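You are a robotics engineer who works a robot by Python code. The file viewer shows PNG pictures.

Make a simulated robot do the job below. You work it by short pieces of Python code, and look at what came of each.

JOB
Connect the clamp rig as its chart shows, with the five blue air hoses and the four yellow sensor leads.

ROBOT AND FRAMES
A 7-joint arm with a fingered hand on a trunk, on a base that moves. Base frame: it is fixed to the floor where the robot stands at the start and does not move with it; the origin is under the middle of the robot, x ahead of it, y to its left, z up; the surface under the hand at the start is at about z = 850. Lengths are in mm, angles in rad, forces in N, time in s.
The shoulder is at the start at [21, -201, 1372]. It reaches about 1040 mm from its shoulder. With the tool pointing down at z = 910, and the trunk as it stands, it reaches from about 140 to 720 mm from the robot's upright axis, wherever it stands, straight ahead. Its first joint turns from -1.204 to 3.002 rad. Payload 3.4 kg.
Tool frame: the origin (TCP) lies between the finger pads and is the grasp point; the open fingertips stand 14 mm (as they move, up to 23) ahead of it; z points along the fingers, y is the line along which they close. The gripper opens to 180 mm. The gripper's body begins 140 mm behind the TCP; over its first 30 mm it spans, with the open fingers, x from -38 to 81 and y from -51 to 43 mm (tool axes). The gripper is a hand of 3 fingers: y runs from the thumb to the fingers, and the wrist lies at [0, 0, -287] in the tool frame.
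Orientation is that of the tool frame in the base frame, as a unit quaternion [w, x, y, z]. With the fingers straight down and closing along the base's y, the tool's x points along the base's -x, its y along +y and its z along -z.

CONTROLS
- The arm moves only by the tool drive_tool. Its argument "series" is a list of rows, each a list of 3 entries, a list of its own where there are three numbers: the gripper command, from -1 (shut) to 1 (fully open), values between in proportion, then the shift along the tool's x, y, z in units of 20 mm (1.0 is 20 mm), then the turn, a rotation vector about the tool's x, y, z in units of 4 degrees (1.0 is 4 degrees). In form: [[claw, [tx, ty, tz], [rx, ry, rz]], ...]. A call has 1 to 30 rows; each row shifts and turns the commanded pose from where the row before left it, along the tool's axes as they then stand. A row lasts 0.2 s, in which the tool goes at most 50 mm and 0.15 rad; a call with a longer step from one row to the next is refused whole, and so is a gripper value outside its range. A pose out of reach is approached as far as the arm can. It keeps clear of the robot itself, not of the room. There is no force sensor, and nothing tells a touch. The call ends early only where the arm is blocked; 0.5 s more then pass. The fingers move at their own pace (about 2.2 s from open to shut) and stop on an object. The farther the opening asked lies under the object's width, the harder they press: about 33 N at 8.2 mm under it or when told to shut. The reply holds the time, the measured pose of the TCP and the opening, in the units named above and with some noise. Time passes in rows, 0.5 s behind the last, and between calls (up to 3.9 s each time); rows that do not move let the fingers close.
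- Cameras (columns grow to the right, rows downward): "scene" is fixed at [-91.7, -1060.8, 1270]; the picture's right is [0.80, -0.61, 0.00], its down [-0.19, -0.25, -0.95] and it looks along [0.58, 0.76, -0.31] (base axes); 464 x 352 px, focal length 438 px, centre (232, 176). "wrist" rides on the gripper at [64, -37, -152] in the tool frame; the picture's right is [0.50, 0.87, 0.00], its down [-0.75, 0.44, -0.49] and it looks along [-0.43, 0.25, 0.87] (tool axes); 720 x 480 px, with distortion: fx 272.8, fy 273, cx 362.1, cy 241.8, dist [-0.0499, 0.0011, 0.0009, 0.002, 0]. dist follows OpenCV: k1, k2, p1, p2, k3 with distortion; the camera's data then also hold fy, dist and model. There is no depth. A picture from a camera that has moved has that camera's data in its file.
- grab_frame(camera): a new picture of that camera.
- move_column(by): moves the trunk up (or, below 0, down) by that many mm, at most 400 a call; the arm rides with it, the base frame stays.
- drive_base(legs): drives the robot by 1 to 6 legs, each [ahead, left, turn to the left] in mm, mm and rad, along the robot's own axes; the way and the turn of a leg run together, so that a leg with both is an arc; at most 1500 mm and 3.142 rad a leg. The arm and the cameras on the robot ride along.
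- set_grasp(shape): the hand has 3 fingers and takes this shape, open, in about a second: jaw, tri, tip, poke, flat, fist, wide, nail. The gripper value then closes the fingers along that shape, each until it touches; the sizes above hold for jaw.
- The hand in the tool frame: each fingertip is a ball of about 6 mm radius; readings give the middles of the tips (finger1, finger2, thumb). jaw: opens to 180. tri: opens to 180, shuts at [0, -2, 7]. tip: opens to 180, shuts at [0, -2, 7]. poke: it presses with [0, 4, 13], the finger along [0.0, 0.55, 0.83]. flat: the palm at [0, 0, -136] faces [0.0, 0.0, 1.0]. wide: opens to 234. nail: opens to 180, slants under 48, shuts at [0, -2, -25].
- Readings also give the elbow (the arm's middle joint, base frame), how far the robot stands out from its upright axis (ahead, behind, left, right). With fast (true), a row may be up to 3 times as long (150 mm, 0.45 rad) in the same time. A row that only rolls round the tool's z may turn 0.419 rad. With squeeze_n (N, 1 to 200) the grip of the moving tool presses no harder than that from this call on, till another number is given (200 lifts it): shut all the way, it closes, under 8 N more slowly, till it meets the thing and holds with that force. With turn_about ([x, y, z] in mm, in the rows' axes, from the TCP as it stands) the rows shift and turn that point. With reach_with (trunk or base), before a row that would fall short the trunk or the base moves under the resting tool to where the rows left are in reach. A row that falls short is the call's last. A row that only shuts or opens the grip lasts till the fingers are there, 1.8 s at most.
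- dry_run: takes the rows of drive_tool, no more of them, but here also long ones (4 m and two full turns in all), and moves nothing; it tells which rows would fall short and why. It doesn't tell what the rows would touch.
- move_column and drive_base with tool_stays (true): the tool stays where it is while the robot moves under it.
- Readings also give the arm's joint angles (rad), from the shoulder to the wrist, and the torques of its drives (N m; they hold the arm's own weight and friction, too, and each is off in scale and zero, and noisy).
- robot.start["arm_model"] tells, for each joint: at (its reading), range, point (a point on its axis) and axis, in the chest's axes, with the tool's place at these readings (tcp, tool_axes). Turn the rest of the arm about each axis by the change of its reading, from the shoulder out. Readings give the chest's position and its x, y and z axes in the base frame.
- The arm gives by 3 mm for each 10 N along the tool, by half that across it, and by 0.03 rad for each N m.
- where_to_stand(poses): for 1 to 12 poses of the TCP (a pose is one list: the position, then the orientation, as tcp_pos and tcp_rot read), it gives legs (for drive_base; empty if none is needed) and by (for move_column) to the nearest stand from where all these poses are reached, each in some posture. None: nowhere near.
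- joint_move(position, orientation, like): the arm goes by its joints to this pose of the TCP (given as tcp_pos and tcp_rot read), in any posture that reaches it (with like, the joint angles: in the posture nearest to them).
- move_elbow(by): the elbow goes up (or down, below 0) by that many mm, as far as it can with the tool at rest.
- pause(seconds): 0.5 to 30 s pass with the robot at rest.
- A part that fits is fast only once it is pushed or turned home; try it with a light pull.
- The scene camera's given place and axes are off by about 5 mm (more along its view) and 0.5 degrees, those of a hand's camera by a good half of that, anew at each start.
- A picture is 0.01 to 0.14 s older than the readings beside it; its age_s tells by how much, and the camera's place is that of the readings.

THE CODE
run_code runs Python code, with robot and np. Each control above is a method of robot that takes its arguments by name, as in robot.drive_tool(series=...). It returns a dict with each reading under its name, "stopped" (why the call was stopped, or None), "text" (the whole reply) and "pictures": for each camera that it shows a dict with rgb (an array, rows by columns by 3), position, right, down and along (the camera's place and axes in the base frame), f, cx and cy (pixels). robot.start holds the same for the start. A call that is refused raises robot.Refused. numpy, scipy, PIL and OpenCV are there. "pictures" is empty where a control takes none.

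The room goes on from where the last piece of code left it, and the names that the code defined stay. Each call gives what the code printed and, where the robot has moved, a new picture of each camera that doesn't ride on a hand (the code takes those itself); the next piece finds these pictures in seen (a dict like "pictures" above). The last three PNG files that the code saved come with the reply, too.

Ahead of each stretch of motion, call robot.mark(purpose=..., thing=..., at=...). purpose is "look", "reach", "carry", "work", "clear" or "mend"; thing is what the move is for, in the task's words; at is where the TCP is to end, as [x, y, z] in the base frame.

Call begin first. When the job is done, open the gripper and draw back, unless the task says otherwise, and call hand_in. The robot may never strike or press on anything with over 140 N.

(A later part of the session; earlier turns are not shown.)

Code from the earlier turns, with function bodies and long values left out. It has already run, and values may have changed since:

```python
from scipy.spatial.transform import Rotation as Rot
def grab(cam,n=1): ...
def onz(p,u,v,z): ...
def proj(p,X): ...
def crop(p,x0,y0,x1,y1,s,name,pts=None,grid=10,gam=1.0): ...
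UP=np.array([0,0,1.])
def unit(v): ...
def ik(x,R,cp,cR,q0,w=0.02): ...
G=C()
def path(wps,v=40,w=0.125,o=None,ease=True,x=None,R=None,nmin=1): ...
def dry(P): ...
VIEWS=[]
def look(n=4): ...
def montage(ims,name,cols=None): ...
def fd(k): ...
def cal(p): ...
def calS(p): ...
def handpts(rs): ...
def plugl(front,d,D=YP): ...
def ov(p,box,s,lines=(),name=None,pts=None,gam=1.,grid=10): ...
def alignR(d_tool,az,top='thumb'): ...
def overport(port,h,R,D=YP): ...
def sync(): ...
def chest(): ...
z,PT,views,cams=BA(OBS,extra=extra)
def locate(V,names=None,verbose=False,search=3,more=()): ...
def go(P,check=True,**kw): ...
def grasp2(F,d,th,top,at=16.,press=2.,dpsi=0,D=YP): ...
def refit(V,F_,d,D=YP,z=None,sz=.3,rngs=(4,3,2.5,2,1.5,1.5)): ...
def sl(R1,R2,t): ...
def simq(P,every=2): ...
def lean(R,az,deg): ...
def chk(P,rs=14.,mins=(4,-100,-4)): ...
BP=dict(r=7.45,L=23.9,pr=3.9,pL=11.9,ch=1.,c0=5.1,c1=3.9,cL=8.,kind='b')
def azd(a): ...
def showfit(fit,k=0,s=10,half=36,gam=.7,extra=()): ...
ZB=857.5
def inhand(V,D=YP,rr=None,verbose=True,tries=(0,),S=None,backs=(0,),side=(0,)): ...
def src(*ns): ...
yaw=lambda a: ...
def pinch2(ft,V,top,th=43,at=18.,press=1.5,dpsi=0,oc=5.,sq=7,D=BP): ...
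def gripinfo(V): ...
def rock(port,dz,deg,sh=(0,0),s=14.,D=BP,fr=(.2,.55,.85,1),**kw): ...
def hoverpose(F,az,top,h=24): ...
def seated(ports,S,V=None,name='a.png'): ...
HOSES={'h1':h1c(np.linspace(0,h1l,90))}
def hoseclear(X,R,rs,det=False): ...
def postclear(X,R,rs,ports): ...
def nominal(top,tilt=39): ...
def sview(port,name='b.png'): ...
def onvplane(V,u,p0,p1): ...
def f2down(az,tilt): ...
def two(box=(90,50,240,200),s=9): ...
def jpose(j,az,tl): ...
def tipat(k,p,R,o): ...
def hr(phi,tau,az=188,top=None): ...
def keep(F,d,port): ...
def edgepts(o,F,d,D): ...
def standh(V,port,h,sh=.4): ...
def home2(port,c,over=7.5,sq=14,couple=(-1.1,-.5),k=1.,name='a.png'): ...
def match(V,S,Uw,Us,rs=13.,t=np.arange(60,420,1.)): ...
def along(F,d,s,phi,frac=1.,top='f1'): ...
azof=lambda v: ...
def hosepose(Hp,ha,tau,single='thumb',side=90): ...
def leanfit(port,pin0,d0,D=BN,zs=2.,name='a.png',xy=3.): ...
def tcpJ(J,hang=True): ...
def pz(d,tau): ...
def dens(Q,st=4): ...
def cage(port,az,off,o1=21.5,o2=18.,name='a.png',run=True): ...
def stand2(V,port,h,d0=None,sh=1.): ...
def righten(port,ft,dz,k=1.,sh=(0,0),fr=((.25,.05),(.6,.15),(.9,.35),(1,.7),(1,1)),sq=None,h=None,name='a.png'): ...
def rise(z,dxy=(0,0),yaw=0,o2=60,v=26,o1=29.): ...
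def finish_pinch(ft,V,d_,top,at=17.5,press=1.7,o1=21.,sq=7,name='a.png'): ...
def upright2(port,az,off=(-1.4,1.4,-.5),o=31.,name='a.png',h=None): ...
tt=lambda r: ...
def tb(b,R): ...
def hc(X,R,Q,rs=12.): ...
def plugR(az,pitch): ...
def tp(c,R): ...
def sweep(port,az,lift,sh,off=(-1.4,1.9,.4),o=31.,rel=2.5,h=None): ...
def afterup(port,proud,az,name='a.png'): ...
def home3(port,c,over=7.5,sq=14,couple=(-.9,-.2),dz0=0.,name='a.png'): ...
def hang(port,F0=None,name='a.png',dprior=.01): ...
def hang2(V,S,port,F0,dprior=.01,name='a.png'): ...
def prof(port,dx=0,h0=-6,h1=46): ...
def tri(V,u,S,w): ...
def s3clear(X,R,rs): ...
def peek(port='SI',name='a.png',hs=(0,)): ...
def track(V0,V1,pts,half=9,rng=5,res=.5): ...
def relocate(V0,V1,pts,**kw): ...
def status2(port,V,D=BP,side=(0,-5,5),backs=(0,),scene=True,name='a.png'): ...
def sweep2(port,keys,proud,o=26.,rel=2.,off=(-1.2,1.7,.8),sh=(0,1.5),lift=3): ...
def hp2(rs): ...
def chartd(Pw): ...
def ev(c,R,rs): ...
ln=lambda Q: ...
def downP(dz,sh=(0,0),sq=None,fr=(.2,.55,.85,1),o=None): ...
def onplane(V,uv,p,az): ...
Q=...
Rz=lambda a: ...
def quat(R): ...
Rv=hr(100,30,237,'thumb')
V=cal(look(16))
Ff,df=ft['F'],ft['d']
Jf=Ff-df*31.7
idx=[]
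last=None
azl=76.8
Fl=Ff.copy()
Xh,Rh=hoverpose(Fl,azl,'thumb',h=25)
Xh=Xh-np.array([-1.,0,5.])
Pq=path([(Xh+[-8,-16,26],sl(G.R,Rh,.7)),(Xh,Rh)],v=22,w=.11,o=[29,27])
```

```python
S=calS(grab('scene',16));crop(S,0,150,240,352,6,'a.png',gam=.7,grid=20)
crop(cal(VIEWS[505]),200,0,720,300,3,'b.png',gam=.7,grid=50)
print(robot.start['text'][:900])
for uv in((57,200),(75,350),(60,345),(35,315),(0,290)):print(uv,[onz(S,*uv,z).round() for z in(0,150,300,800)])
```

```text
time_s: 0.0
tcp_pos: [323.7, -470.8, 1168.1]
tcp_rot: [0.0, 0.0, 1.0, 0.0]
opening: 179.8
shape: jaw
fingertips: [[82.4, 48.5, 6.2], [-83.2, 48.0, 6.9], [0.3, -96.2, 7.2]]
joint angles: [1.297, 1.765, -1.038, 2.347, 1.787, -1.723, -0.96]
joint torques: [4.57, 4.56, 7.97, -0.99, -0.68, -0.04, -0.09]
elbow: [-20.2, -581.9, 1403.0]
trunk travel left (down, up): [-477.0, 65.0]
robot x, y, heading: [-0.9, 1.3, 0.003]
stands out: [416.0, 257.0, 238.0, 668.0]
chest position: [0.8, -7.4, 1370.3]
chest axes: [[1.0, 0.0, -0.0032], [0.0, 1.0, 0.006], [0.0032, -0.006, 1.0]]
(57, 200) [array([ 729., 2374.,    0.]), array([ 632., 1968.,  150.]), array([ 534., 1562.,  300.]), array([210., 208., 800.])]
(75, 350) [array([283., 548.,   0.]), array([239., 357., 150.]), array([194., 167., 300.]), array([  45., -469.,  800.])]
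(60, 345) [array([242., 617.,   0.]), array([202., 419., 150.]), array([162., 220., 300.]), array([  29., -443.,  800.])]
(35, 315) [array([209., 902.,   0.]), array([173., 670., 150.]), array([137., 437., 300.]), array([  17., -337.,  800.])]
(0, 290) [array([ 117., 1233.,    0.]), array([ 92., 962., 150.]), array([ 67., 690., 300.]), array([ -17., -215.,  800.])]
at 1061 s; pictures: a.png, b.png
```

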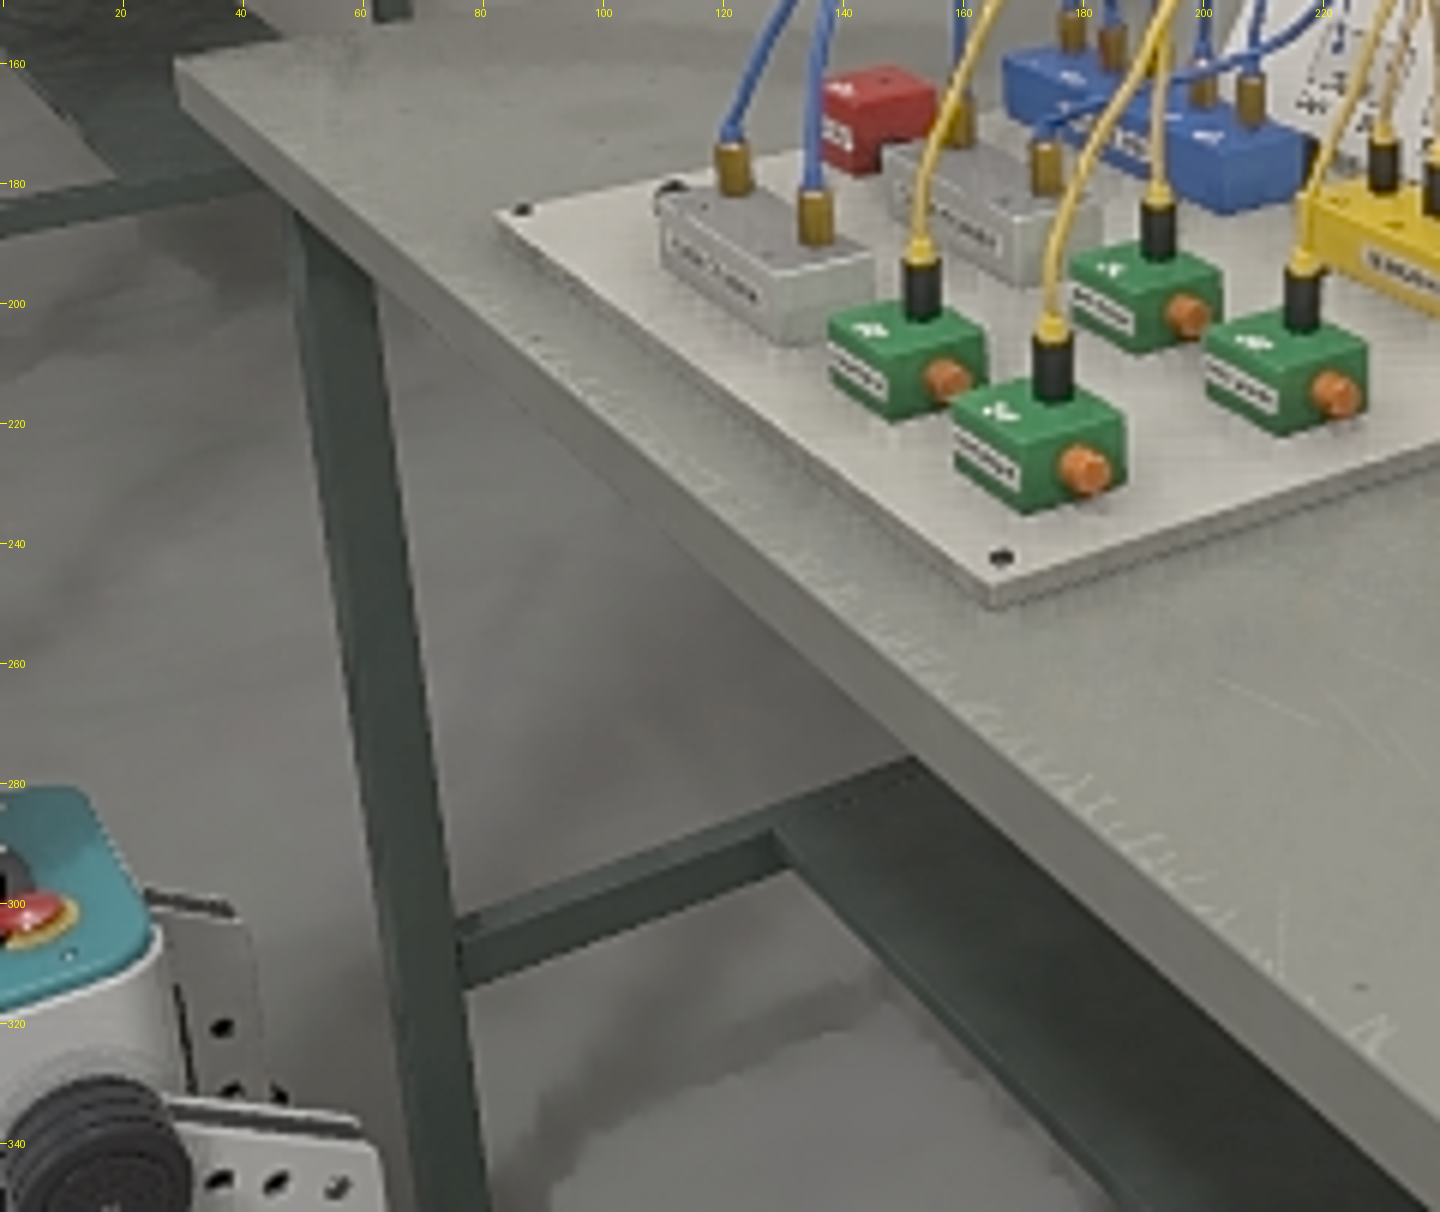

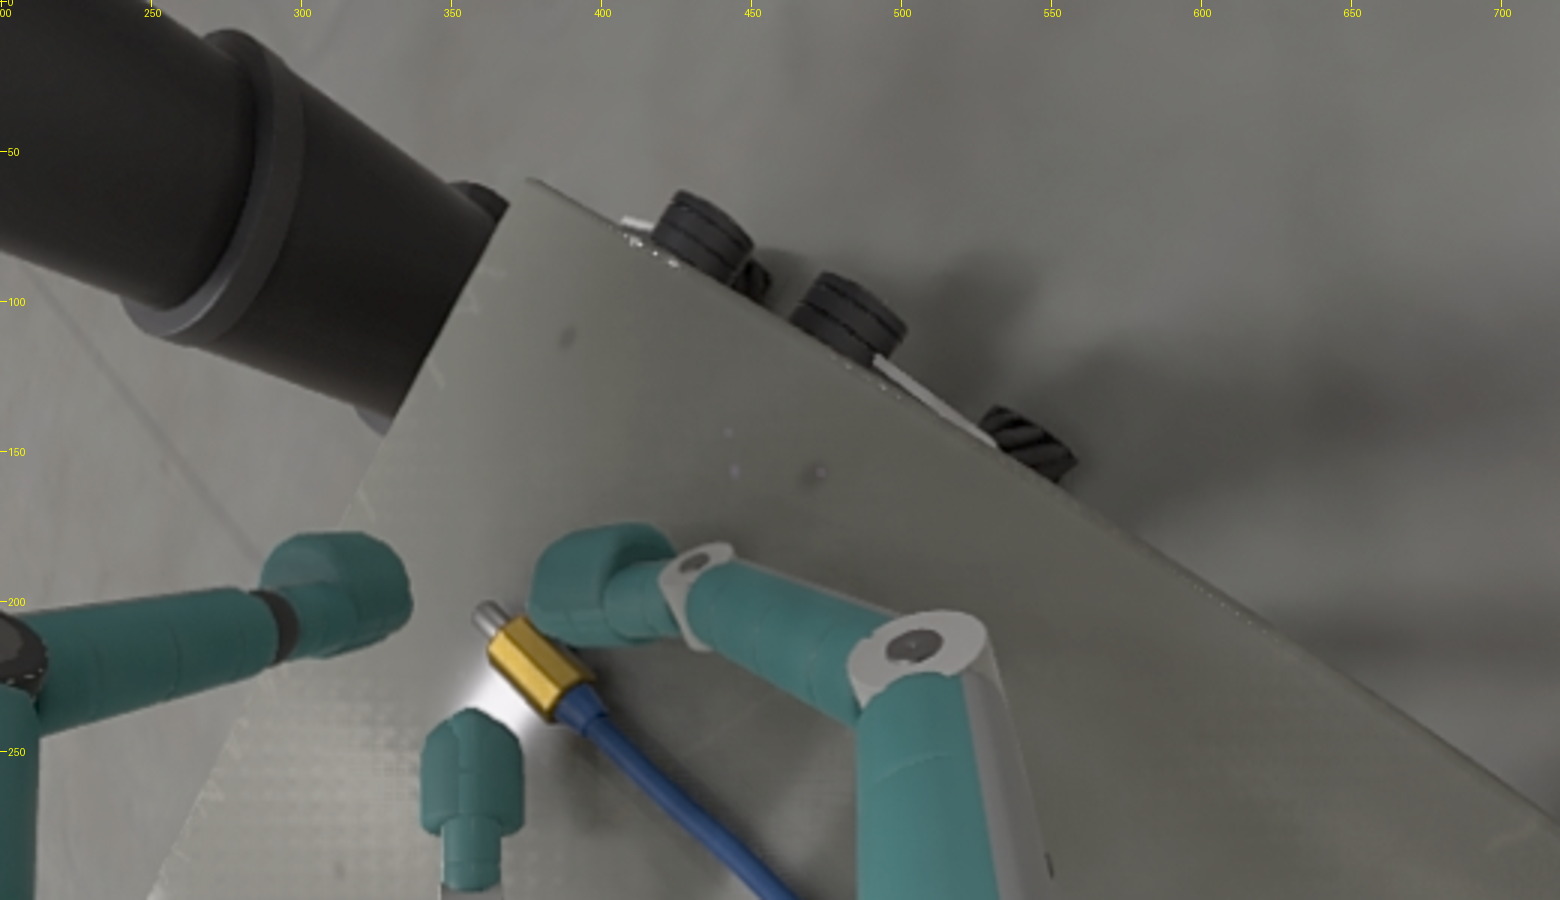

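```python
print(onz(S,28.5,159.5,850.5));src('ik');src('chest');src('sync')
cp,cR=chest();q0=np.array(G.last['joint angles'])
Fh,dh=np.array([-1,-5.4,21.]),unit(np.array([-.03,-.63,.77]))
def posefor(b,az,pitch):
    Ri=lean(alignR(dh,az,'thumb'),az,-(90-pitch));return np.array(b,float)-Ri@(Fh-dh*31.7),Ri
seq=[(Xh,Rh),(Xh-UP*22,Rh),posefor((690,365,955),80,30),posefor((580,320,985),100,60),posefor((485,215,990),135,82),posefor((450,120,985),163,90),posefor((446,83.5,958),170,90),posefor((446,83.5,935),170,90)]
PP=path(seq,v=26,o=5.)
for dx in(85,):
    q=q0.copy()
    for i,(x_,R_,o) in enumerate(PP):
        q,e,ea,Pp=ik(x_,R_,cp+[dx,0,0],cR,q,w=.3)
        if i%4==0 or i==len(PP)-1:print(i,x_.round(),q,round(e,1),round(ea,1),Pp[3].round(),Pp[5].round())
print([j['range'] for j in robot.start['arm_model']['joints']] if 'joints' in robot.start['arm_model'] else robot.start['arm_model'])
```

```text
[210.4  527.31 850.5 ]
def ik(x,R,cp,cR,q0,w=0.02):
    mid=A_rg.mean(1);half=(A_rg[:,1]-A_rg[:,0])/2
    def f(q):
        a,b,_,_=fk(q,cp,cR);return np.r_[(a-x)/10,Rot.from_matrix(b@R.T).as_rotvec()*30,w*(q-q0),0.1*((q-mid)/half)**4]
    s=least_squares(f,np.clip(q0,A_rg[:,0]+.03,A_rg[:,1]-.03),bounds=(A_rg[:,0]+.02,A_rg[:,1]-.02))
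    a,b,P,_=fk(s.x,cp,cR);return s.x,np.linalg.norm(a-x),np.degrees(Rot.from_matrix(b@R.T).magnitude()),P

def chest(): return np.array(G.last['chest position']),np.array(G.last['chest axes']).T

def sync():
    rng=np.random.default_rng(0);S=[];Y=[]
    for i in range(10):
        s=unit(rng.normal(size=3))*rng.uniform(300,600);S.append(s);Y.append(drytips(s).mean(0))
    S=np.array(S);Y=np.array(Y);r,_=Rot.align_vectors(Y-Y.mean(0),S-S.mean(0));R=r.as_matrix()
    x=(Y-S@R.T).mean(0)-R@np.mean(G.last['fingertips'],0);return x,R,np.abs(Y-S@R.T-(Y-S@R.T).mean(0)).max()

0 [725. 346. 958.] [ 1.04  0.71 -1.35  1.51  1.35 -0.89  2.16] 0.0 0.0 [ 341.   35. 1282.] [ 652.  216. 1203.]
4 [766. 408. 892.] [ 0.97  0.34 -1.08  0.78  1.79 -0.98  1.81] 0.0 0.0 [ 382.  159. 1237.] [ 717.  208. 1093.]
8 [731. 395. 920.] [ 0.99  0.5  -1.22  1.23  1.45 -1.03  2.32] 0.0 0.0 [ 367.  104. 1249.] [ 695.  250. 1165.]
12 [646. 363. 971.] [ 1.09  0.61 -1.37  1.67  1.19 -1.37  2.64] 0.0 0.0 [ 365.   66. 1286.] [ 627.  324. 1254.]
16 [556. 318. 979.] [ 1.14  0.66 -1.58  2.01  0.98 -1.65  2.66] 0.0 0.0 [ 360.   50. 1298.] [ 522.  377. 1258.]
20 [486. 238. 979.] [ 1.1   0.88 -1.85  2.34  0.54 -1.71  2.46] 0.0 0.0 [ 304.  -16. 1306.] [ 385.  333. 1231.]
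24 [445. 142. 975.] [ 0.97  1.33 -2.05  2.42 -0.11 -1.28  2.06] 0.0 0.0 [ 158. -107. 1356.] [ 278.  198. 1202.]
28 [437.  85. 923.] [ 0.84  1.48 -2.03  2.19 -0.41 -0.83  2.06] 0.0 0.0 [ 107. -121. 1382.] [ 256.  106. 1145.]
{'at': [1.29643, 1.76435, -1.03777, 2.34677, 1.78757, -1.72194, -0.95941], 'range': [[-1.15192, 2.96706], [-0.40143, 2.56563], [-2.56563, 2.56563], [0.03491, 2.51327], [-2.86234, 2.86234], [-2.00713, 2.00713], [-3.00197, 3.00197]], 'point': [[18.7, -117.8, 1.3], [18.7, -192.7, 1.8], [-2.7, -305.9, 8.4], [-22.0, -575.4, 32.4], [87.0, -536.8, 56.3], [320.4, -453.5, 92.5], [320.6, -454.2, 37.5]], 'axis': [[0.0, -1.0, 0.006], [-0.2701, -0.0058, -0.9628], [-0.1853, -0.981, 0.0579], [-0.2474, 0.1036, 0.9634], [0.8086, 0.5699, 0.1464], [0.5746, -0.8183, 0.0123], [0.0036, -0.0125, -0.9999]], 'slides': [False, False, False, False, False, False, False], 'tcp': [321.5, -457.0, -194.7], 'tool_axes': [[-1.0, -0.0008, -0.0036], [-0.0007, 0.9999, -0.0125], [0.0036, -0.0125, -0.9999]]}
at 1061 s; pictures: none, as the robot has not moved
```

```python
robot.mark(purpose='reach',thing=G.thing,at=(Xh-UP*25).tolist())
r=robot.drive_base(legs=[[78,0,0]],tool_stays=True);print(r['text']);G.last=r
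G.x,G.R,e_=sync();print(G.x,e_,np.degrees(Rot.from_matrix(G.R@Rv.T).as_rotvec()))
V=cal(look(12));G.V=V;print(V['tool'][0]-G.x)
ft=refit(V,Ff,df,BP,z=ZB,sz=.5,rngs=(6,4,3,2,1.5,1.5))
u=proj(V,ft['F'])[0];ov(V,(u[0]-25,u[1]-25,u[0]+45,u[1]+55),12,plugl(ft['F'],ft['d'],BP),'a.png',gam=.7)
```

```text
time_s: 1063.2
tcp_pos: [715.9, 332.1, 967.7]
tcp_rot: [-0.208, 0.961, 0.082, 0.166]
opening: 32.4
shape: jaw
fingertips: [[18.2, 10.9, 6.6], [-19.0, 10.6, 7.1], [-0.3, -22.0, 7.3]]
joint angles: [1.059, 0.749, -1.381, 1.585, 1.288, -0.883, 2.196]
joint torques: [19.51, 3.74, 9.11, 3.45, -0.57, 0.39, -0.12]
elbow: [324.6, 21.7, 1288.9]
trunk travel left (down, up): [-540.0, 3.0]
robot x, y, heading: [37.3, 459.9, 0.007]
stands out: [728.0, 263.0, 260.0, 524.0]
chest position: [39.4, 452.4, 1433.5]
chest axes: [[1.0, 0.0068, -0.0021], [-0.0068, 1.0, 0.0045], [0.0021, -0.0045, 1.0]]
[716.31 331.83 967.41] 0.3123156746150926 [ 0.49 -0.76 -0.2 ]
[-1.   -0.79  0.9 ]
F [770.92 424.67 857.49] az 76.7 dz -0.03 sd [0.15 0.32 0.49 0.01 0.02] rms 0.19 [85]
at 1063 s; pictures: scene, a.png
```

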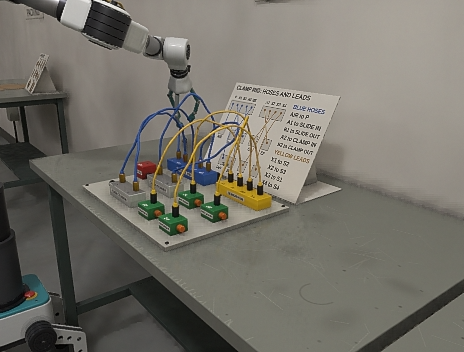

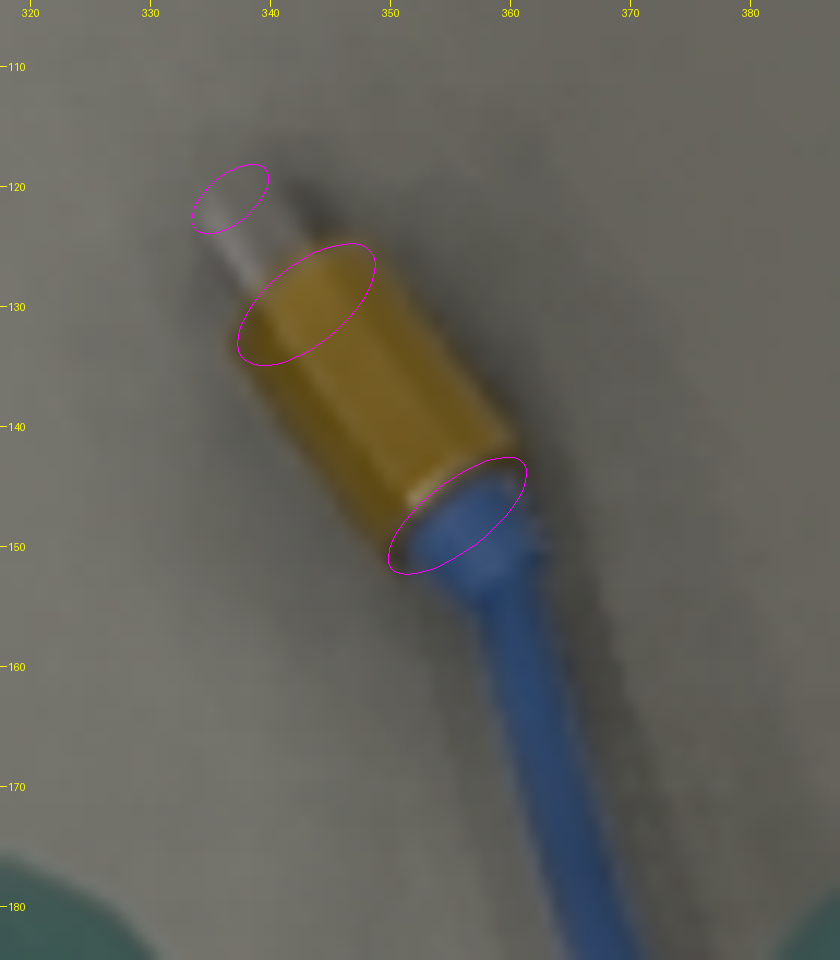

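```python
azl=76.5;Fl=ft['F'].copy()
Xh,Rh=hoverpose(Fl,azl,'thumb',h=25);Xh=Xh-np.array([-1.,0,1.5])
Pq=path([(Xh+[-8,-16,26],sl(G.R,Rh,.7)),(Xh,Rh)],v=22,w=.11,o=[29,27])
chk(Pq+[(Xh-UP*27,Rh,27)],18)
go(Pq)
V=cal(look(12));G.V=V;print(V['tool'][0]-G.x)
ft=refit(V,Fl,azd(azl),BP,z=ZB,sz=.4,rngs=(6,4,3,2,1.5,1.5))
crop(V,0,0,720,480,2,'b.png',grid=50,gam=.8);ov(V,(330,165,430,265),10,plugl(ft['F'],ft['d'],BP),'a.png',gam=.7)
```

```text
rows 8 min clearance chart/rig/table [ 51.58 164.53  -6.  ] [7 7 7]
would fall short: row 8 (row 8: the arm is stretched; short by 10.0 mm and 0.0 rad; the last pose is in reach with the trunk moved by -150.0 mm; with reach_with the robot looks for a place from which the rows are in reach)
t 1065.9 stop None tcp [766.9 406.  889.1] err [-0.71 -0.71 -0.16] rot err [0.15 0.08 0.01] open 29.1
  tips [[18.0, 9.9, 6.6], [-17.2, 9.9, 7.4], [-0.3, -20.2, 6.4]] q [0.993, 0.304, -1.087, 0.681, 1.841, -0.991, 1.768]
[-2.95  0.23  1.26]
F [769.1  426.53 857.46] az 76.9 dz -0.01 sd [0.13 0.34 0.37 0.   0.01] rms 0.22 [69]
at 1066 s; pictures: scene, b.png, a.png
```

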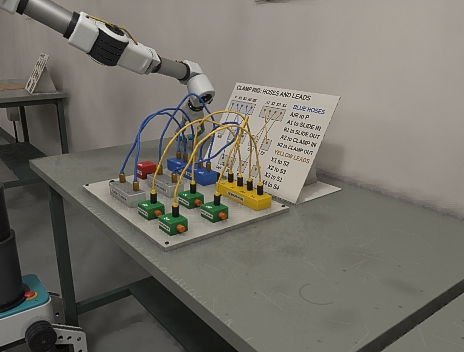

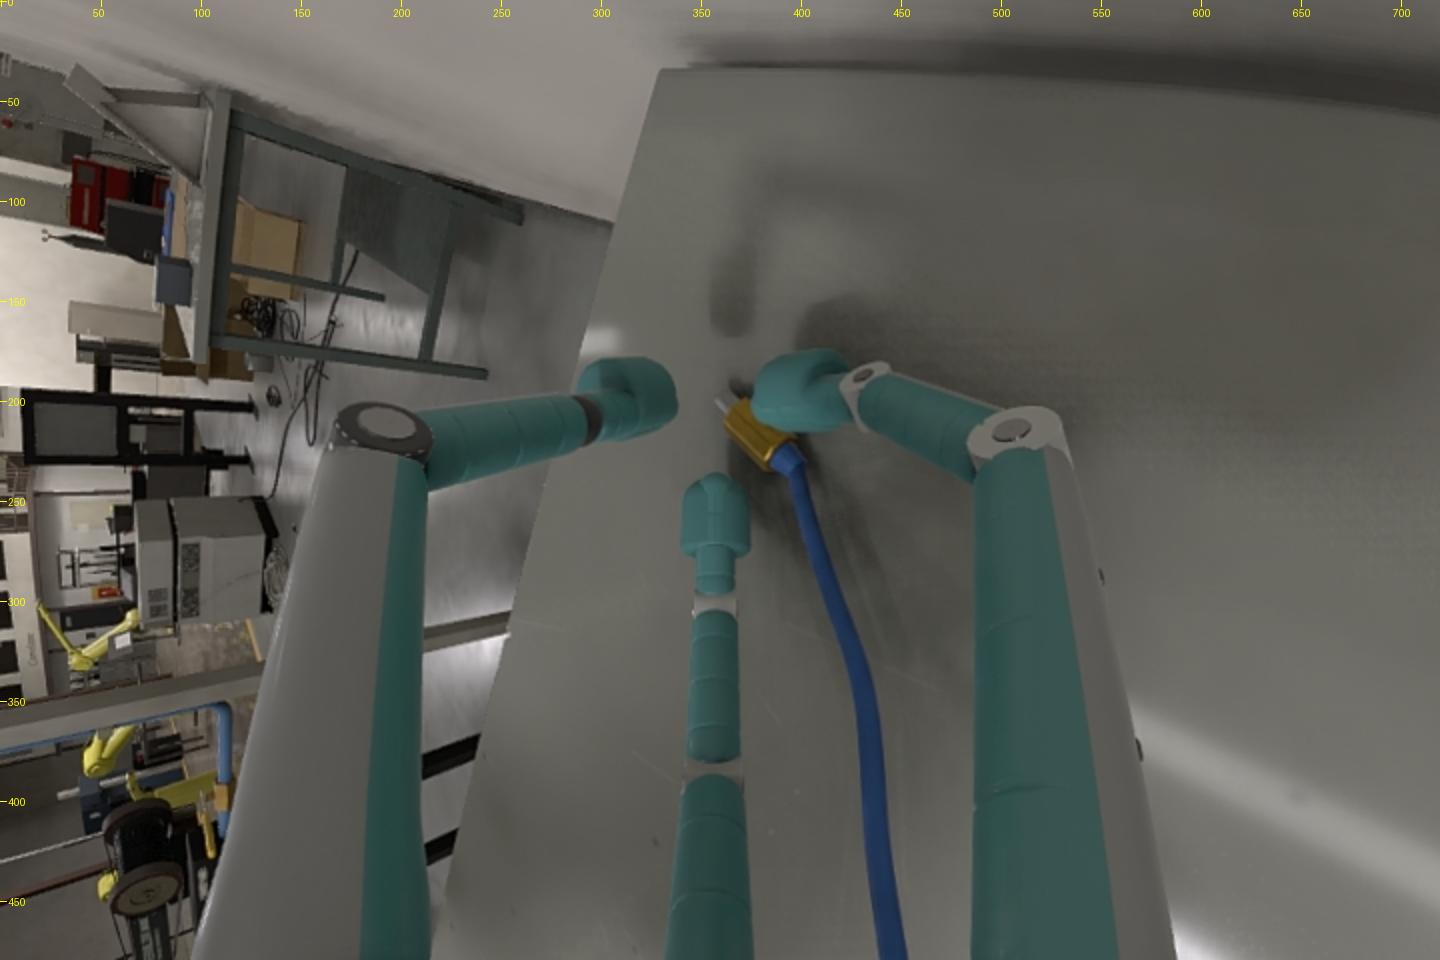

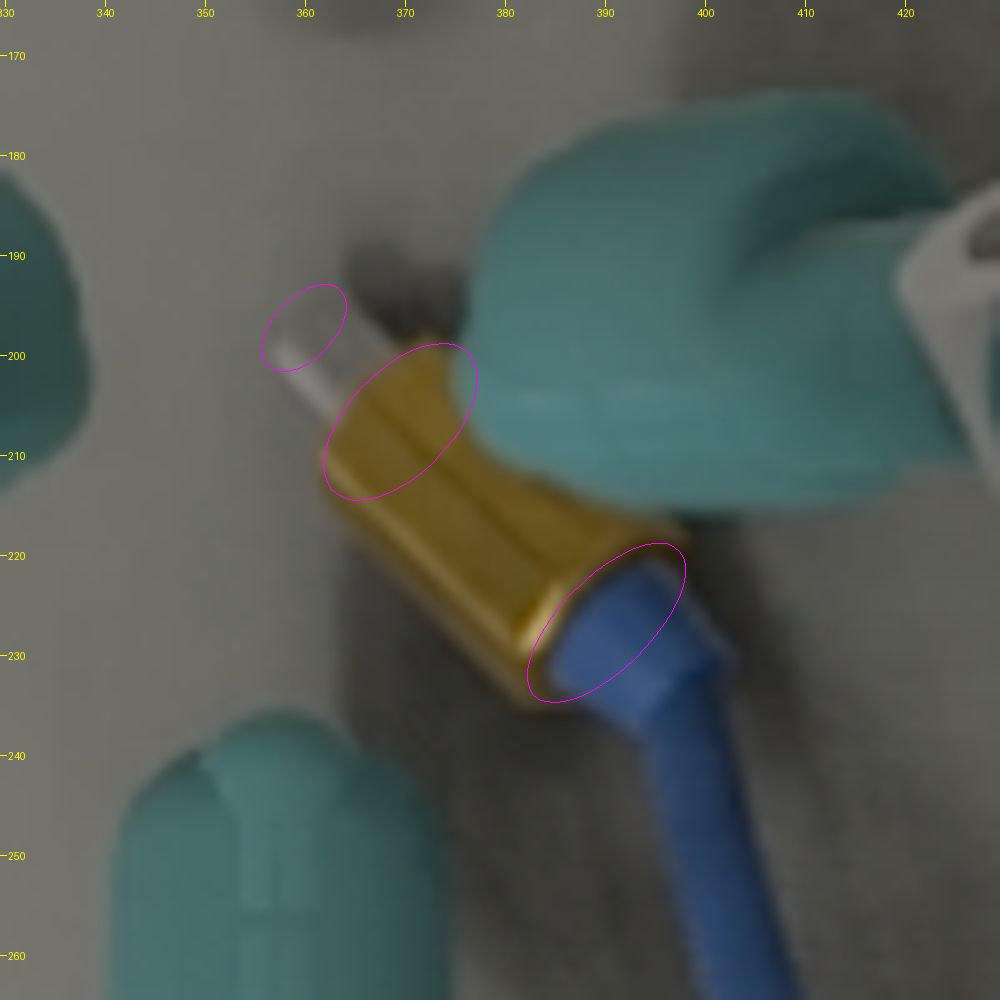

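```python
off=V['tool'][0]-G.x
for dps in(0,-2,-3,-4,-5,-6):
    Xg,Rg=grasp2(ft['F'],ft['d'],43,'thumb',17.5,2.6,dps,BP);Xg=Xg-off
    print(dps,dry(path([(Xg+UP*10,Rg),(Xg,Rg),(Xg-UP*3,Rg)],v=13,o=G.o))[:110].replace('\n',' '))
```

```text
0 would fall short: row 3 (row 3: the arm is stretched; short by 8.0 mm and 0.0 rad; the last pose is in reach w
-2 every row is in reach fingertips at the last pose, as now bent (base frame): [[785.0, 403.0, 848.0], [751.0, 4
-3 every row is in reach fingertips at the last pose, as now bent (base frame): [[784.0, 402.0, 848.0], [751.0, 4
-4 every row is in reach fingertips at the last pose, as now bent (base frame): [[784.0, 402.0, 848.0], [751.0, 4
-5 every row is in reach fingertips at the last pose, as now bent (base frame): [[784.0, 402.0, 848.0], [751.0, 4
-6 every row is in reach fingertips at the last pose, as now bent (base frame): [[784.0, 401.0, 848.0], [751.0, 4
at 1066 s; pictures: scene
```

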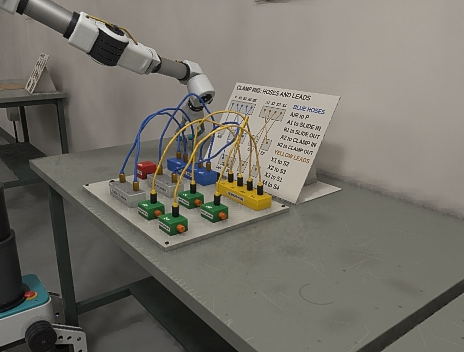

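```python
V=pinch2(ft,V,'thumb',at=17.5,press=2.6,dpsi=-3.5,oc=5.,sq=7)
x,R=V['tool'];print([ (x+R@t).round(1) for t in V['tips']],(x+R@G.F).round(1),V['tips'])
montage([showfit(G.ft,s=8,half=45),crop(VIEWS[-14],310,160,400,250,8,None,gam=.7)],'a.png')
```

```text
t 1068.1 stop None tcp [767.5 409.6 864.6] err [-0.45  0.8   1.24] rot err [ 0.31 -0.11 -0.  ] open 15.8
  tips [[11.3, 4.0, 6.2], [-11.3, 3.8, 6.7], [0.1, -11.4, 5.7]] q [0.965, 0.272, -1.068, 0.625, 1.833, -0.941, 1.754]
locate [] rms px 0.00 tool-cmd [-2.56 -1.27  2.54] [ 0.33  0.04 -0.06]
F [-1.72 -6.58 19.25] d [-0.06 -0.7   0.71] tilt 44.4 rms 0.17 [35] [-17.45 -15.65  -6.42] [12.13 10.58 12.99]
tip radii [12.  11.9 11.4] plug at tip plane: along top -5.4 side -0.7
[array([776.7, 406.1, 858.7]), array([755.2, 413. , 858.6]), array([768.9, 418.9, 870.4])] [769.1 425.9 857.7] [[ 11.3   4.    6.2]
 [-11.3   3.8   6.7]
 [  0.1 -11.4   5.7]]
at 1068 s; pictures: scene, a.png
```

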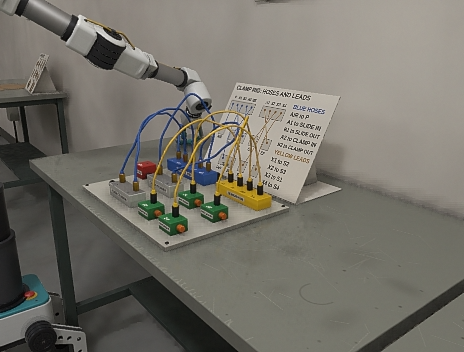

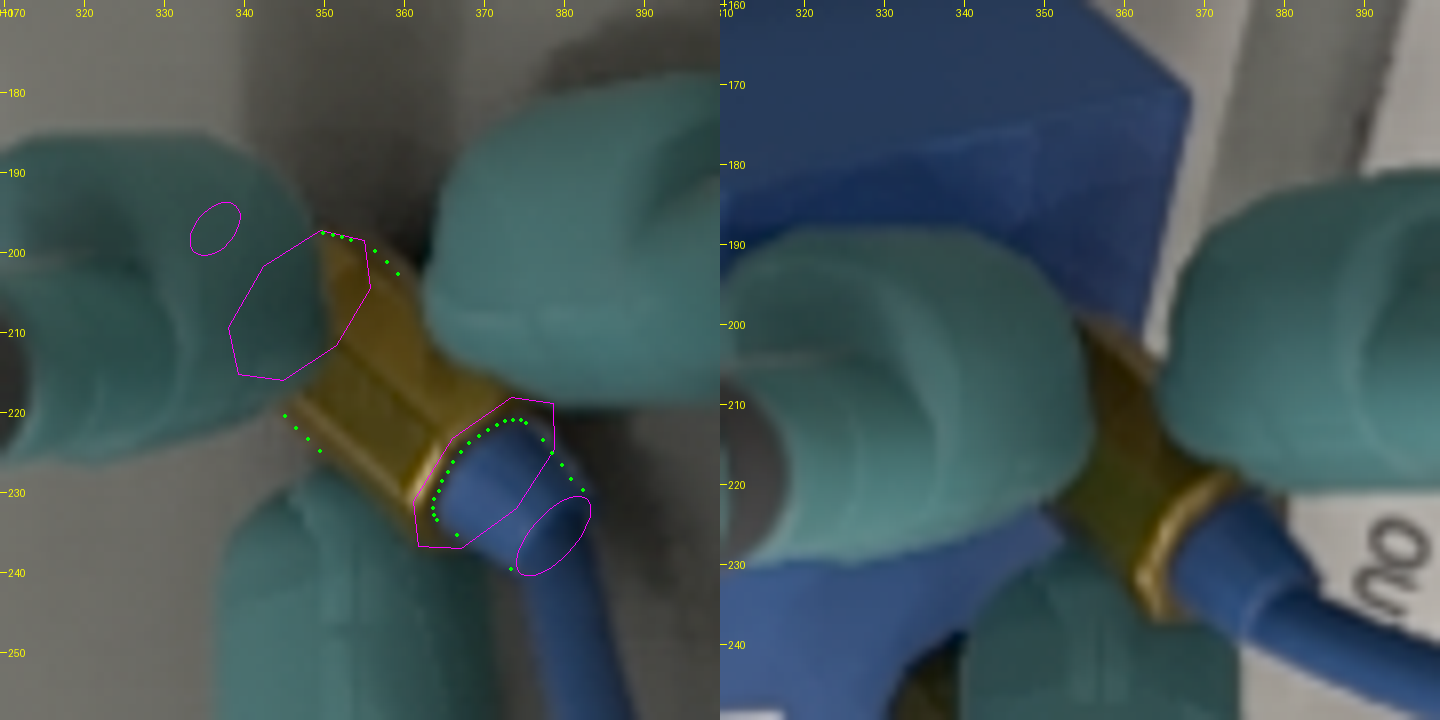

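```python
x,R=V['tool'];d0=R@G.d;F0=x+R@G.F;Rg=G.R.copy()
X1=G.x-3.4*unit(d0*[1,1,0])-UP*.5+.4*azd(167)
go([(G.x,Rg,20.),(X1,Rg,20.),(X1,Rg,20.),(X1,Rg,5.)],squeeze_n=7)
V=cal(look(8));x,R=V['tool'];G.F=G.F+G.d*3.4
f=inhand(V,BP,side=(0,-6,6),backs=(0,-2,2));G.F,G.d=f['F'],f['d'];G.V,G.ft=V,f;gripinfo(V)
print([ (x+R@t).round(1) for t in V['tips']],(x+R@G.F).round(1),V['tips'])
showfit(G.ft,s=9,half=45).save('a.png')
```

```text
t 1069.8 stop None tcp [766.3 406.  864.9] err [-0.48  0.42  2.04] rot err [ 0.18  0.06 -0.05] open 17.1
  tips [[10.5, 4.5, 6.5], [-11.3, 3.8, 6.7], [0.3, -11.6, 5.9]] q [0.963, 0.278, -1.066, 0.628, 1.833, -0.944, 1.751]
F [-1.89 -8.02 20.64] d [-0.03 -0.7   0.71] tilt 44.8 rms 0.19 [34] [-19.24 -17.91  -8.01] [11.83 10.09 13.07]
tip radii [11.4 11.9 11.6] plug at tip plane: along top -5.5 side -1.3
[array([774.8, 404.3, 857.4]), array([754.1, 411.1, 857.8]), array([768.1, 417.3, 869.6])] [768.3 426.  857. ] [[ 10.5   4.5   6.5]
 [-11.3   3.8   6.7]
 [  0.3 -11.6   5.9]]
at 1070 s; pictures: scene, a.png
```

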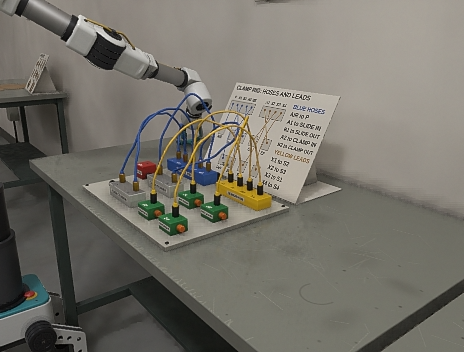

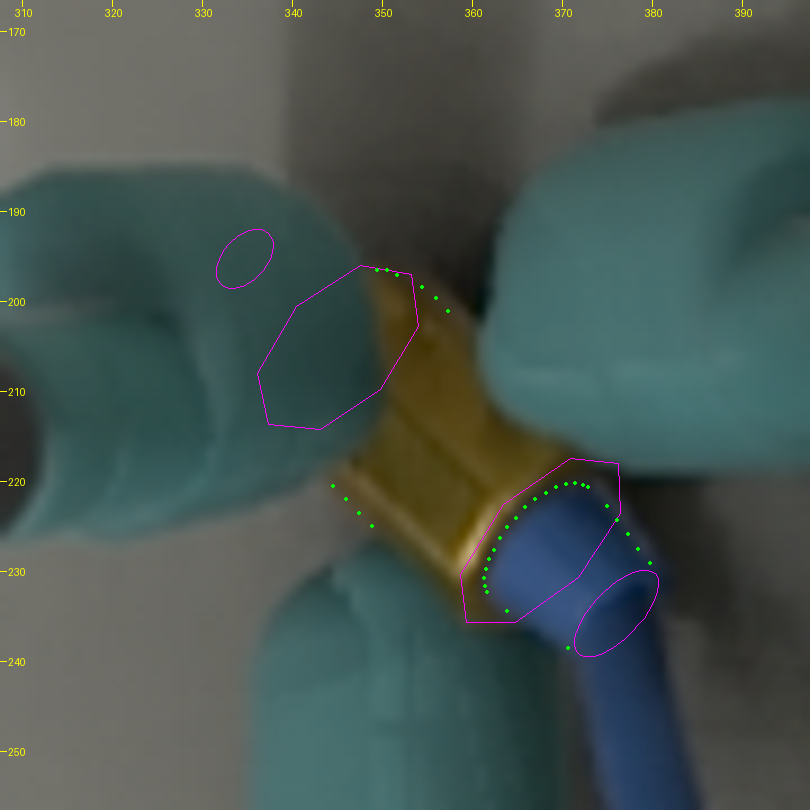

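```python
from scipy.optimize import minimize
NL=17;LL=426/NL;P0=PT['P']+UP*31.7
def rod(endp,g,U0):
    def unpack(u):
        U=u.reshape(-1,3);n=np.linalg.norm(U,axis=1,keepdims=True);return U/n,n
    def fE(u):
        T,n=unpack(u);Ta=np.r_[[UP],T];c=np.clip((Ta[:-1]*Ta[1:]).sum(1),-1,1);kk=np.ones(NL);kk[0]=2
        X=P0+np.cumsum(T,0)*LL;e=(X[-1]-endp)/LL;wz=(NL-np.arange(NL)-.5)
        E_=(kk*(1-c)).sum()+g*(wz*T[:,2]).sum()+50*e@e+((n-1)**2).sum()
        gT=-kk[:,None]*Ta[:-1];gT[:-1]-=T[1:];gT[:,2]+=g*wz;gT+=100*e
        gU=(gT-T*(gT*T).sum(1,keepdims=True))/n+2*(n-1)*T
        return E_,gU.ravel()
    r=minimize(fE,U0.ravel(),jac=True,method='L-BFGS-B',options=dict(maxiter=4000,gtol=1e-8,ftol=1e-13));T,_=unpack(r.x)
    return np.r_[[P0],P0+np.cumsum(T,0)*LL],T
s_=np.linspace(0,len(HOSES['h5'])-1,NL+1).astype(int);T0=np.diff(HOSES['h5'][s_],axis=0);T0/=np.linalg.norm(T0,axis=1,keepdims=True)
for g in(0,.003,.008,.015,.03):
    X_,T=rod(Jf,g,T0);i=X_[:,2].argmax();print(g,'apex',X_[i].round(),'end slope',np.degrees(np.arcsin(-T[-1,2])).round(),'z@',X_[[12,14],2].round())
print(HOSES['h5'][s_][[12,14],2].round())
```

```text
0 apex [597. 150. 985.] end slope 30.0 z@ [920. 895.]
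0.003 apex [596. 149. 985.] end slope 27.0 z@ [915. 892.]
0.008 apex [596. 148. 984.] end slope 14.0 z@ [898. 879.]
0.015 apex [588. 136. 965.] end slope -15.0 z@ [847. 843.]
0.03 apex [578. 122. 952.] end slope -26.0 z@ [825. 830.]
[893. 875.]
at 1070 s; pictures: none, as the robot has not moved
```

```python
gk=.009
bt=G.F-G.d*31.7
def plan(azA,W,h=11,up=16):
    Ri=alignR(G.d,azA,'thumb');Xi=overport(PT['AIR'],h,Ri,BP)
    P=[(G.x+np.r_[np.array((-.15,-.2))*hh,hh],G.R,G.o) for hh in(4,11,21)]
    P+=path([(tb(b,plugR(a,p)),plugR(a,p)) for b,a,p in W]+[(Xi+UP*up,Ri),(Xi,Ri)],v=30,w=.13,o=G.o,x=P[-1][0])
    return P,Xi,Ri
def report(P,every=2):
    T=T0.copy();q=np.array(G.last['joint angles']);cp,cR=chest();H=handpts(12)
    for i,(x_,R_,o) in enumerate(P):
        b=x_+R_@bt;X_,T=rod(b,gk,T+np.random.default_rng(i).normal(size=T.shape)*.003);Qh=dens(X_)
        q,e,ea,Pp=ik(x_,R_,cp,cR,q,w=.3)
        if i%every and i<len(P)-1:continue
        Pw=H[:,:3]@R_.T+x_;D_=np.linalg.norm(Pw[:,None]-Qh[None,:-3],axis=2)-H[:,3:4]-3.8
        t=-T[-1]@R_;j=X_[:,2].argmax()
        print(i,b.round(),'span %d'%np.linalg.norm((b-P0)[:2]),'hose in tool: off-axis %d, dir %d (gap=90)'%(np.degrees(np.arccos(-t[2])),np.degrees(np.arctan2(t[1],t[0]))),'clr',[round(D_[a:b_].min()) for a,b_ in((0,42),(42,84),(84,126),(126,134),(134,136))],'apex',X_[j].round(),'q4 %.2f q6 %.2f q7 %.2f'%(q[3],q[5],q[6]),'h4',min(hoseclear(x_,R_,12)['h4']))
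    return X_
W=[((700,368,945),74,25),((600,322,980),88,52),((505,222,985),118,76),((455,125,982),150,88)]
P,Xi,Ri=plan(165,W);print(len(P));Xl=report(P);print(Xl.round()[::2]);print(dry(P)[:50])
```

```text
24
0 [762. 394. 858.] span 367 hose in tool: off-axis 36, dir 119 (gap=90) clr [17, 10, 29, 43, 126] apex [596. 148. 983.] q4 0.61 q6 -0.96 q7 1.73 h4 182
2 [760. 391. 875.] span 363 hose in tool: off-axis 45, dir 130 (gap=90) clr [19, 7, 29, 54, 142] apex [584. 151. 989.] q4 0.77 q6 -0.94 q7 1.84 h4 184
4 [738. 383. 909.] span 345 hose in tool: off-axis 71, dir 137 (gap=90) clr [20, 5, 29, 109, 161] apex [558. 157. 989.] q4 1.17 q6 -0.92 q7 2.31 h4 231
6 [702. 369. 944.] span 315 hose in tool: off-axis 95, dir 141 (gap=90) clr [19, 4, 27, 125, 166] apex [536. 153. 990.] q4 1.43 q6 -1.10 q7 2.68 h4 278
8 [655. 350. 966.] span 278 hose in tool: off-axis 112, dir 155 (gap=90) clr [17, 1, 24, 128, 169] apex [516. 143. 989.] q4 1.61 q6 -1.32 q7 2.77 h4 283
10 [604. 325. 980.] span 239 hose in tool: off-axis 122, dir 171 (gap=90) clr [15, -2, 20, 130, 169] apex [500. 127. 989.] q4 1.76 q6 -1.53 q7 2.81 h4 263
12 [563. 291. 982.] span 201 hose in tool: off-axis 122, dir -170 (gap=90) clr [14, -5, 17, 130, 168] apex [490. 106. 987.] q4 1.95 q6 -1.64 q7 2.78 h4 227
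14 [526. 250. 984.] span 163 hose in tool: off-axis 120, dir -155 (gap=90) clr [12, -8, 14, 129, 167] apex [488.  80. 986.] q4 2.13 q6 -1.72 q7 2.71 h4 189
16 [496. 208. 985.] span 133 hose in tool: off-axis 119, dir -146 (gap=90) clr [11, -9, 12, 129, 166] apex [497.  54. 986.] q4 2.28 q6 -1.75 q7 2.60 h4 156
18 [472. 166. 984.] span 114 hose in tool: off-axis 120, dir -145 (gap=90) clr [11, -9, 12, 129, 166] apex [519.  31. 985.] q4 2.38 q6 -1.65 q7 2.41 h4 127
20 [455. 123. 982.] span 107 hose in tool: off-axis 123, dir -145 (gap=90) clr [11, -8, 12, 130, 166] apex [547.  20. 985.] q4 2.38 q6 -1.42 q7 2.23 h4 99
22 [446.  84. 973.] span 110 hose in tool: off-axis 128, dir -149 (gap=90) clr [11, -8, 13, 131, 168] apex [573.  22. 984.] q4 2.27 q6 -0.99 q7 2.13 h4 59
23 [446.  84. 958.] span 110 hose in tool: off-axis 131, dir -153 (gap=90) clr [11, -7, 14, 131, 168] apex [574.  22. 984.] q4 2.23 q6 -0.99 q7 2.17 h4 67
[[556.  90. 929.]
 [564.  68. 972.]
 [574.  22. 984.]
 [573. -24. 965.]
 [552. -50. 928.]
 [515. -44. 896.]
 [479. -11. 889.]
 [457.  29. 907.]
 [448.  66. 939.]]
every row is in reach
fingertips at the last pose,
at 1070 s; pictures: scene
```

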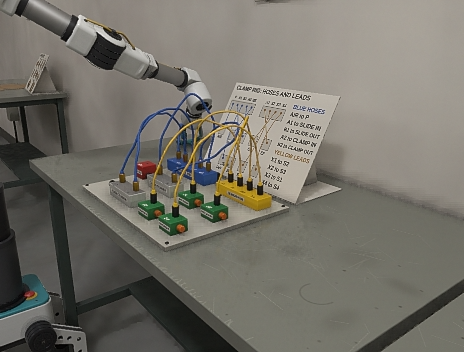

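```python
def rod(endp,g,U0,P0=P0):
    def unpack(u):
        U=u.reshape(-1,3);n=np.linalg.norm(U,axis=1,keepdims=True);return U/n,n
    def fE(u):
        T,n=unpack(u);Ta=np.r_[[UP],T];c=np.clip((Ta[:-1]*Ta[1:]).sum(1),-1,1);kk=np.ones(NL);kk[0]=2
        X=P0+np.cumsum(T,0)*LL;e=(X[-1]-endp)/LL;wz=(NL-np.arange(NL)-.5);pen=np.minimum(X[:,2]-854.3,0)/LL
        E_=(kk*(1-c)).sum()+g*(wz*T[:,2]).sum()+50*e@e+((n-1)**2).sum()+10*pen@pen
        gT=-kk[:,None]*Ta[:-1];gT[:-1]-=T[1:];gT[:,2]+=g*wz+20*np.cumsum(pen[::-1])[::-1];gT+=100*e
        gU=(gT-T*(gT*T).sum(1,keepdims=True))/n+2*(n-1)*T
        return E_,gU.ravel()
    r=minimize(fE,U0.ravel(),jac=True,method='L-BFGS-B',options=dict(maxiter=4000,gtol=1e-8,ftol=1e-13));T,_=unpack(r.x)
    return np.r_[[P0],P0+np.cumsum(T,0)*LL],T
def toT(Qh):
    s_=np.linspace(0,len(Qh)-1,NL+1).astype(int);T=np.diff(Qh[s_],axis=0);return T/np.linalg.norm(T,axis=1,keepdims=True)
for k in('h1','h2','h3','h4'):
    Qh=HOSES[k]
    if Qh[0,0]<Qh[-1,0]:Qh=Qh[::-1]
    print(k,'measured apex',Qh[Qh[:,2].argmax()].round(),Qh[0].round(),Qh[-1].round())
    for g in(.002,.005,.009):
        X_,T=rod(Qh[-1],g,toT(Qh)+np.random.default_rng(0).normal(size=(NL,3))*.01,Qh[0]);print('   ',g,X_[X_[:,2].argmax()].round())
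```

```text
h1 measured apex [ 584. -128. 1041.] [559. -31. 929.] [435. -99. 929.]
    0.002 [ 473.  -78. 1097.]
    0.005 [ 576. -141. 1037.]
    0.009 [596. -91. 984.]
h2 measured apex [ 518.  -47. 1116.] [560. -71. 932.] [433. -18. 929.]
    0.002 [ 491.  -42. 1099.]
    0.005 [ 565.   40. 1039.]
    0.009 [592.  -8. 987.]
h3 measured apex [ 462.  -24. 1078.] [558.   9. 934.] [322. -21. 929.]
    0.002 [ 457.   -4. 1083.]
    0.005 [ 468.  -69. 1064.]
    0.009 [540. -58. 992.]
h4 measured apex [ 437.   -4. 1063.] [557.  49. 933.] [ 324. -101.  929.]
    0.002 [ 459.  -14. 1070.]
    0.005 [ 460.  -13. 1069.]
    0.009 [495.  77. 992.]
at 1070 s; pictures: none, as the robot has not moved
```

```python
gk=.004
W=[((705,362,905),72,18),((612,308,930),84,46),((512,222,955),114,74),((456,130,975),148,88)]
P,Xi,Ri=plan(165,W);print(len(P));Xl=report(P);print(Xl.round()[::2]);chk(P,12)
print('pin height along the path',[int((x_+R_@(G.F+G.d*12.2))[2]) for x_,R_,o in P])
```

```text
25
0 [762. 394. 858.] span 367 hose in tool: off-axis 22, dir 134 (gap=90) clr [17, 9, 27, 18, 106] apex [596. 148. 986.] q4 0.61 q6 -0.96 q7 1.73 h4 182
2 [760. 391. 875.] span 363 hose in tool: off-axis 21, dir 136 (gap=90) clr [17, 8, 27, 16, 104] apex [607. 164. 996.] q4 0.77 q6 -0.94 q7 1.84 h4 184
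4 [732. 376. 893.] span 335 hose in tool: off-axis 16, dir 126 (gap=90) clr [16, 10, 27, 15, 96] apex [ 608.  174. 1022.] q4 1.18 q6 -0.88 q7 2.31 h4 210
6 [691. 354. 910.] span 296 hose in tool: off-axis 11, dir 106 (gap=90) clr [14, 12, 27, 17, 91] apex [ 603.  182. 1049.] q4 1.44 q6 -1.02 q7 2.64 h4 242
8 [646. 329. 922.] span 256 hose in tool: off-axis 10, dir 91 (gap=90) clr [14, 12, 26, 23, 92] apex [ 595.  191. 1071.] q4 1.59 q6 -1.23 q7 2.73 h4 248
10 [605. 303. 932.] span 218 hose in tool: off-axis 11, dir 80 (gap=90) clr [13, 13, 26, 30, 96] apex [ 576.  178. 1086.] q4 1.72 q6 -1.43 q7 2.76 h4 235
12 [567. 274. 941.] span 184 hose in tool: off-axis 11, dir 65 (gap=90) clr [13, 13, 26, 34, 96] apex [ 562.  189. 1099.] q4 1.89 q6 -1.55 q7 2.73 h4 209
14 [532. 243. 949.] span 155 hose in tool: off-axis 32, dir 25 (gap=90) clr [5, 17, 26, 59, 100] apex [ 591.  180. 1100.] q4 2.04 q6 -1.67 q7 2.69 h4 182
16 [504. 211. 958.] span 132 hose in tool: off-axis 48, dir 15 (gap=90) clr [-5, 18, 25, 82, 108] apex [ 603.  186. 1091.] q4 2.18 q6 -1.73 q7 2.61 h4 158
18 [479. 176. 967.] span 116 hose in tool: off-axis 54, dir 8 (gap=90) clr [-10, 18, 24, 92, 110] apex [ 592.  196. 1086.] q4 2.32 q6 -1.68 q7 2.46 h4 136
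20 [460. 140. 974.] span 109 hose in tool: off-axis 52, dir 4 (gap=90) clr [-8, 18, 24, 90, 106] apex [ 562.  203. 1085.] q4 2.37 q6 -1.54 q7 2.29 h4 114
22 [448.  95. 975.] span 108 hose in tool: off-axis 44, dir 0 (gap=90) clr [-5, 18, 23, 79, 95] apex [ 514.  195. 1085.] q4 2.32 q6 -1.17 q7 2.15 h4 72
24 [446.  84. 958.] span 110 hose in tool: off-axis 42, dir -1 (gap=90) clr [-4, 17, 23, 72, 90] apex [ 512.  176. 1080.] q4 2.23 q6 -0.99 q7 2.16 h4 67
[[ 556.   90.  929.]
 [ 560.   97.  978.]
 [ 561.  117. 1023.]
 [ 547.  147. 1061.]
 [ 512.  176. 1080.]
 [ 465.  188. 1071.]
 [ 432.  173. 1038.]
 [ 424.  140. 1001.]
 [ 437.  103.  971.]]
rows 25 min clearance chart/rig/table [56.99 29.43  0.79] [ 0 24  0]
every row is in reach
pin height along the path [859, 866, 876, 879, 885, 890, 893, 894, 896, 897, 899, 901, 903, 906, 908, 911, 915, 919, 924, 928, 930, 931, 930, 929, 913]
at 1070 s; pictures: scene
```

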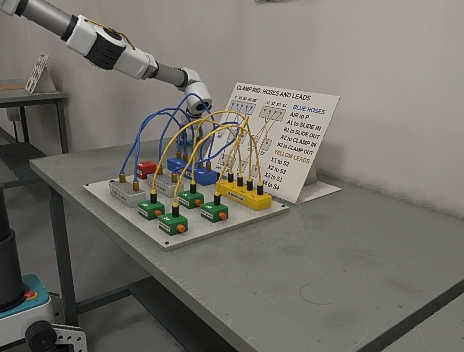

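```python
robot.mark(purpose='carry',thing=G.thing+' to AIR',at=Xi.tolist())
Pa=[(G.x+np.r_[np.array((-.15,-.2))*hh,hh],G.R,G.o) for hh in(4,11,21)]
Wa=W[:3]+[((478,170,968),132,84)]
Pa+=path([(tb(b,plugR(a,p)),plugR(a,p)) for b,a,p in Wa],v=30,w=.13,o=G.o,x=Pa[-1][0])
go(Pa)
V=locate(cal(look(8)));S=calS(grab('scene',48));x,R=V['tool']
f=inhand(V,BP,side=(0,-6,6),tries=(0,-8,8),S=S);G.V,G.ft,G.S=V,f,S
print(V['tips'])
u=proj(S,x)[0].round()
montage([showfit(G.ft,s=8,half=45),crop(S,100,60,220,180,7,None,gam=.8)],'a.png')
crop(V,0,0,720,480,2,'b.png',grid=50,gam=.8)
```

```text
t 1075.0 stop None tcp [469.6 178.  960.2] err [-2.41 -0.08  2.56] rot err [0.04 0.06 0.26] open 14.3
  tips [[10.5, 4.5, 6.5], [-11.3, 3.8, 6.7], [-0.6, -8.3, 5.4]] q [1.183, 0.913, -2.14, 2.327, 0.311, -1.712, 2.546]
locate ['AIR'] rms px 0.06 tool-cmd [-2.01  0.21  1.43] [0.07 0.02 0.26]
F [-0.55 -2.76 20.28] d [-0.03 -0.49  0.87] tilt 29.3 rms 0.35 [30, 50] [-15.91 -14.71 -10.27] [10.56 11.25 12.11]
[[ 10.5   4.5   6.5]
 [-11.3   3.8   6.7]
 [ -0.6  -8.3   5.4]]
at 1075 s; pictures: scene, a.png, b.png
```

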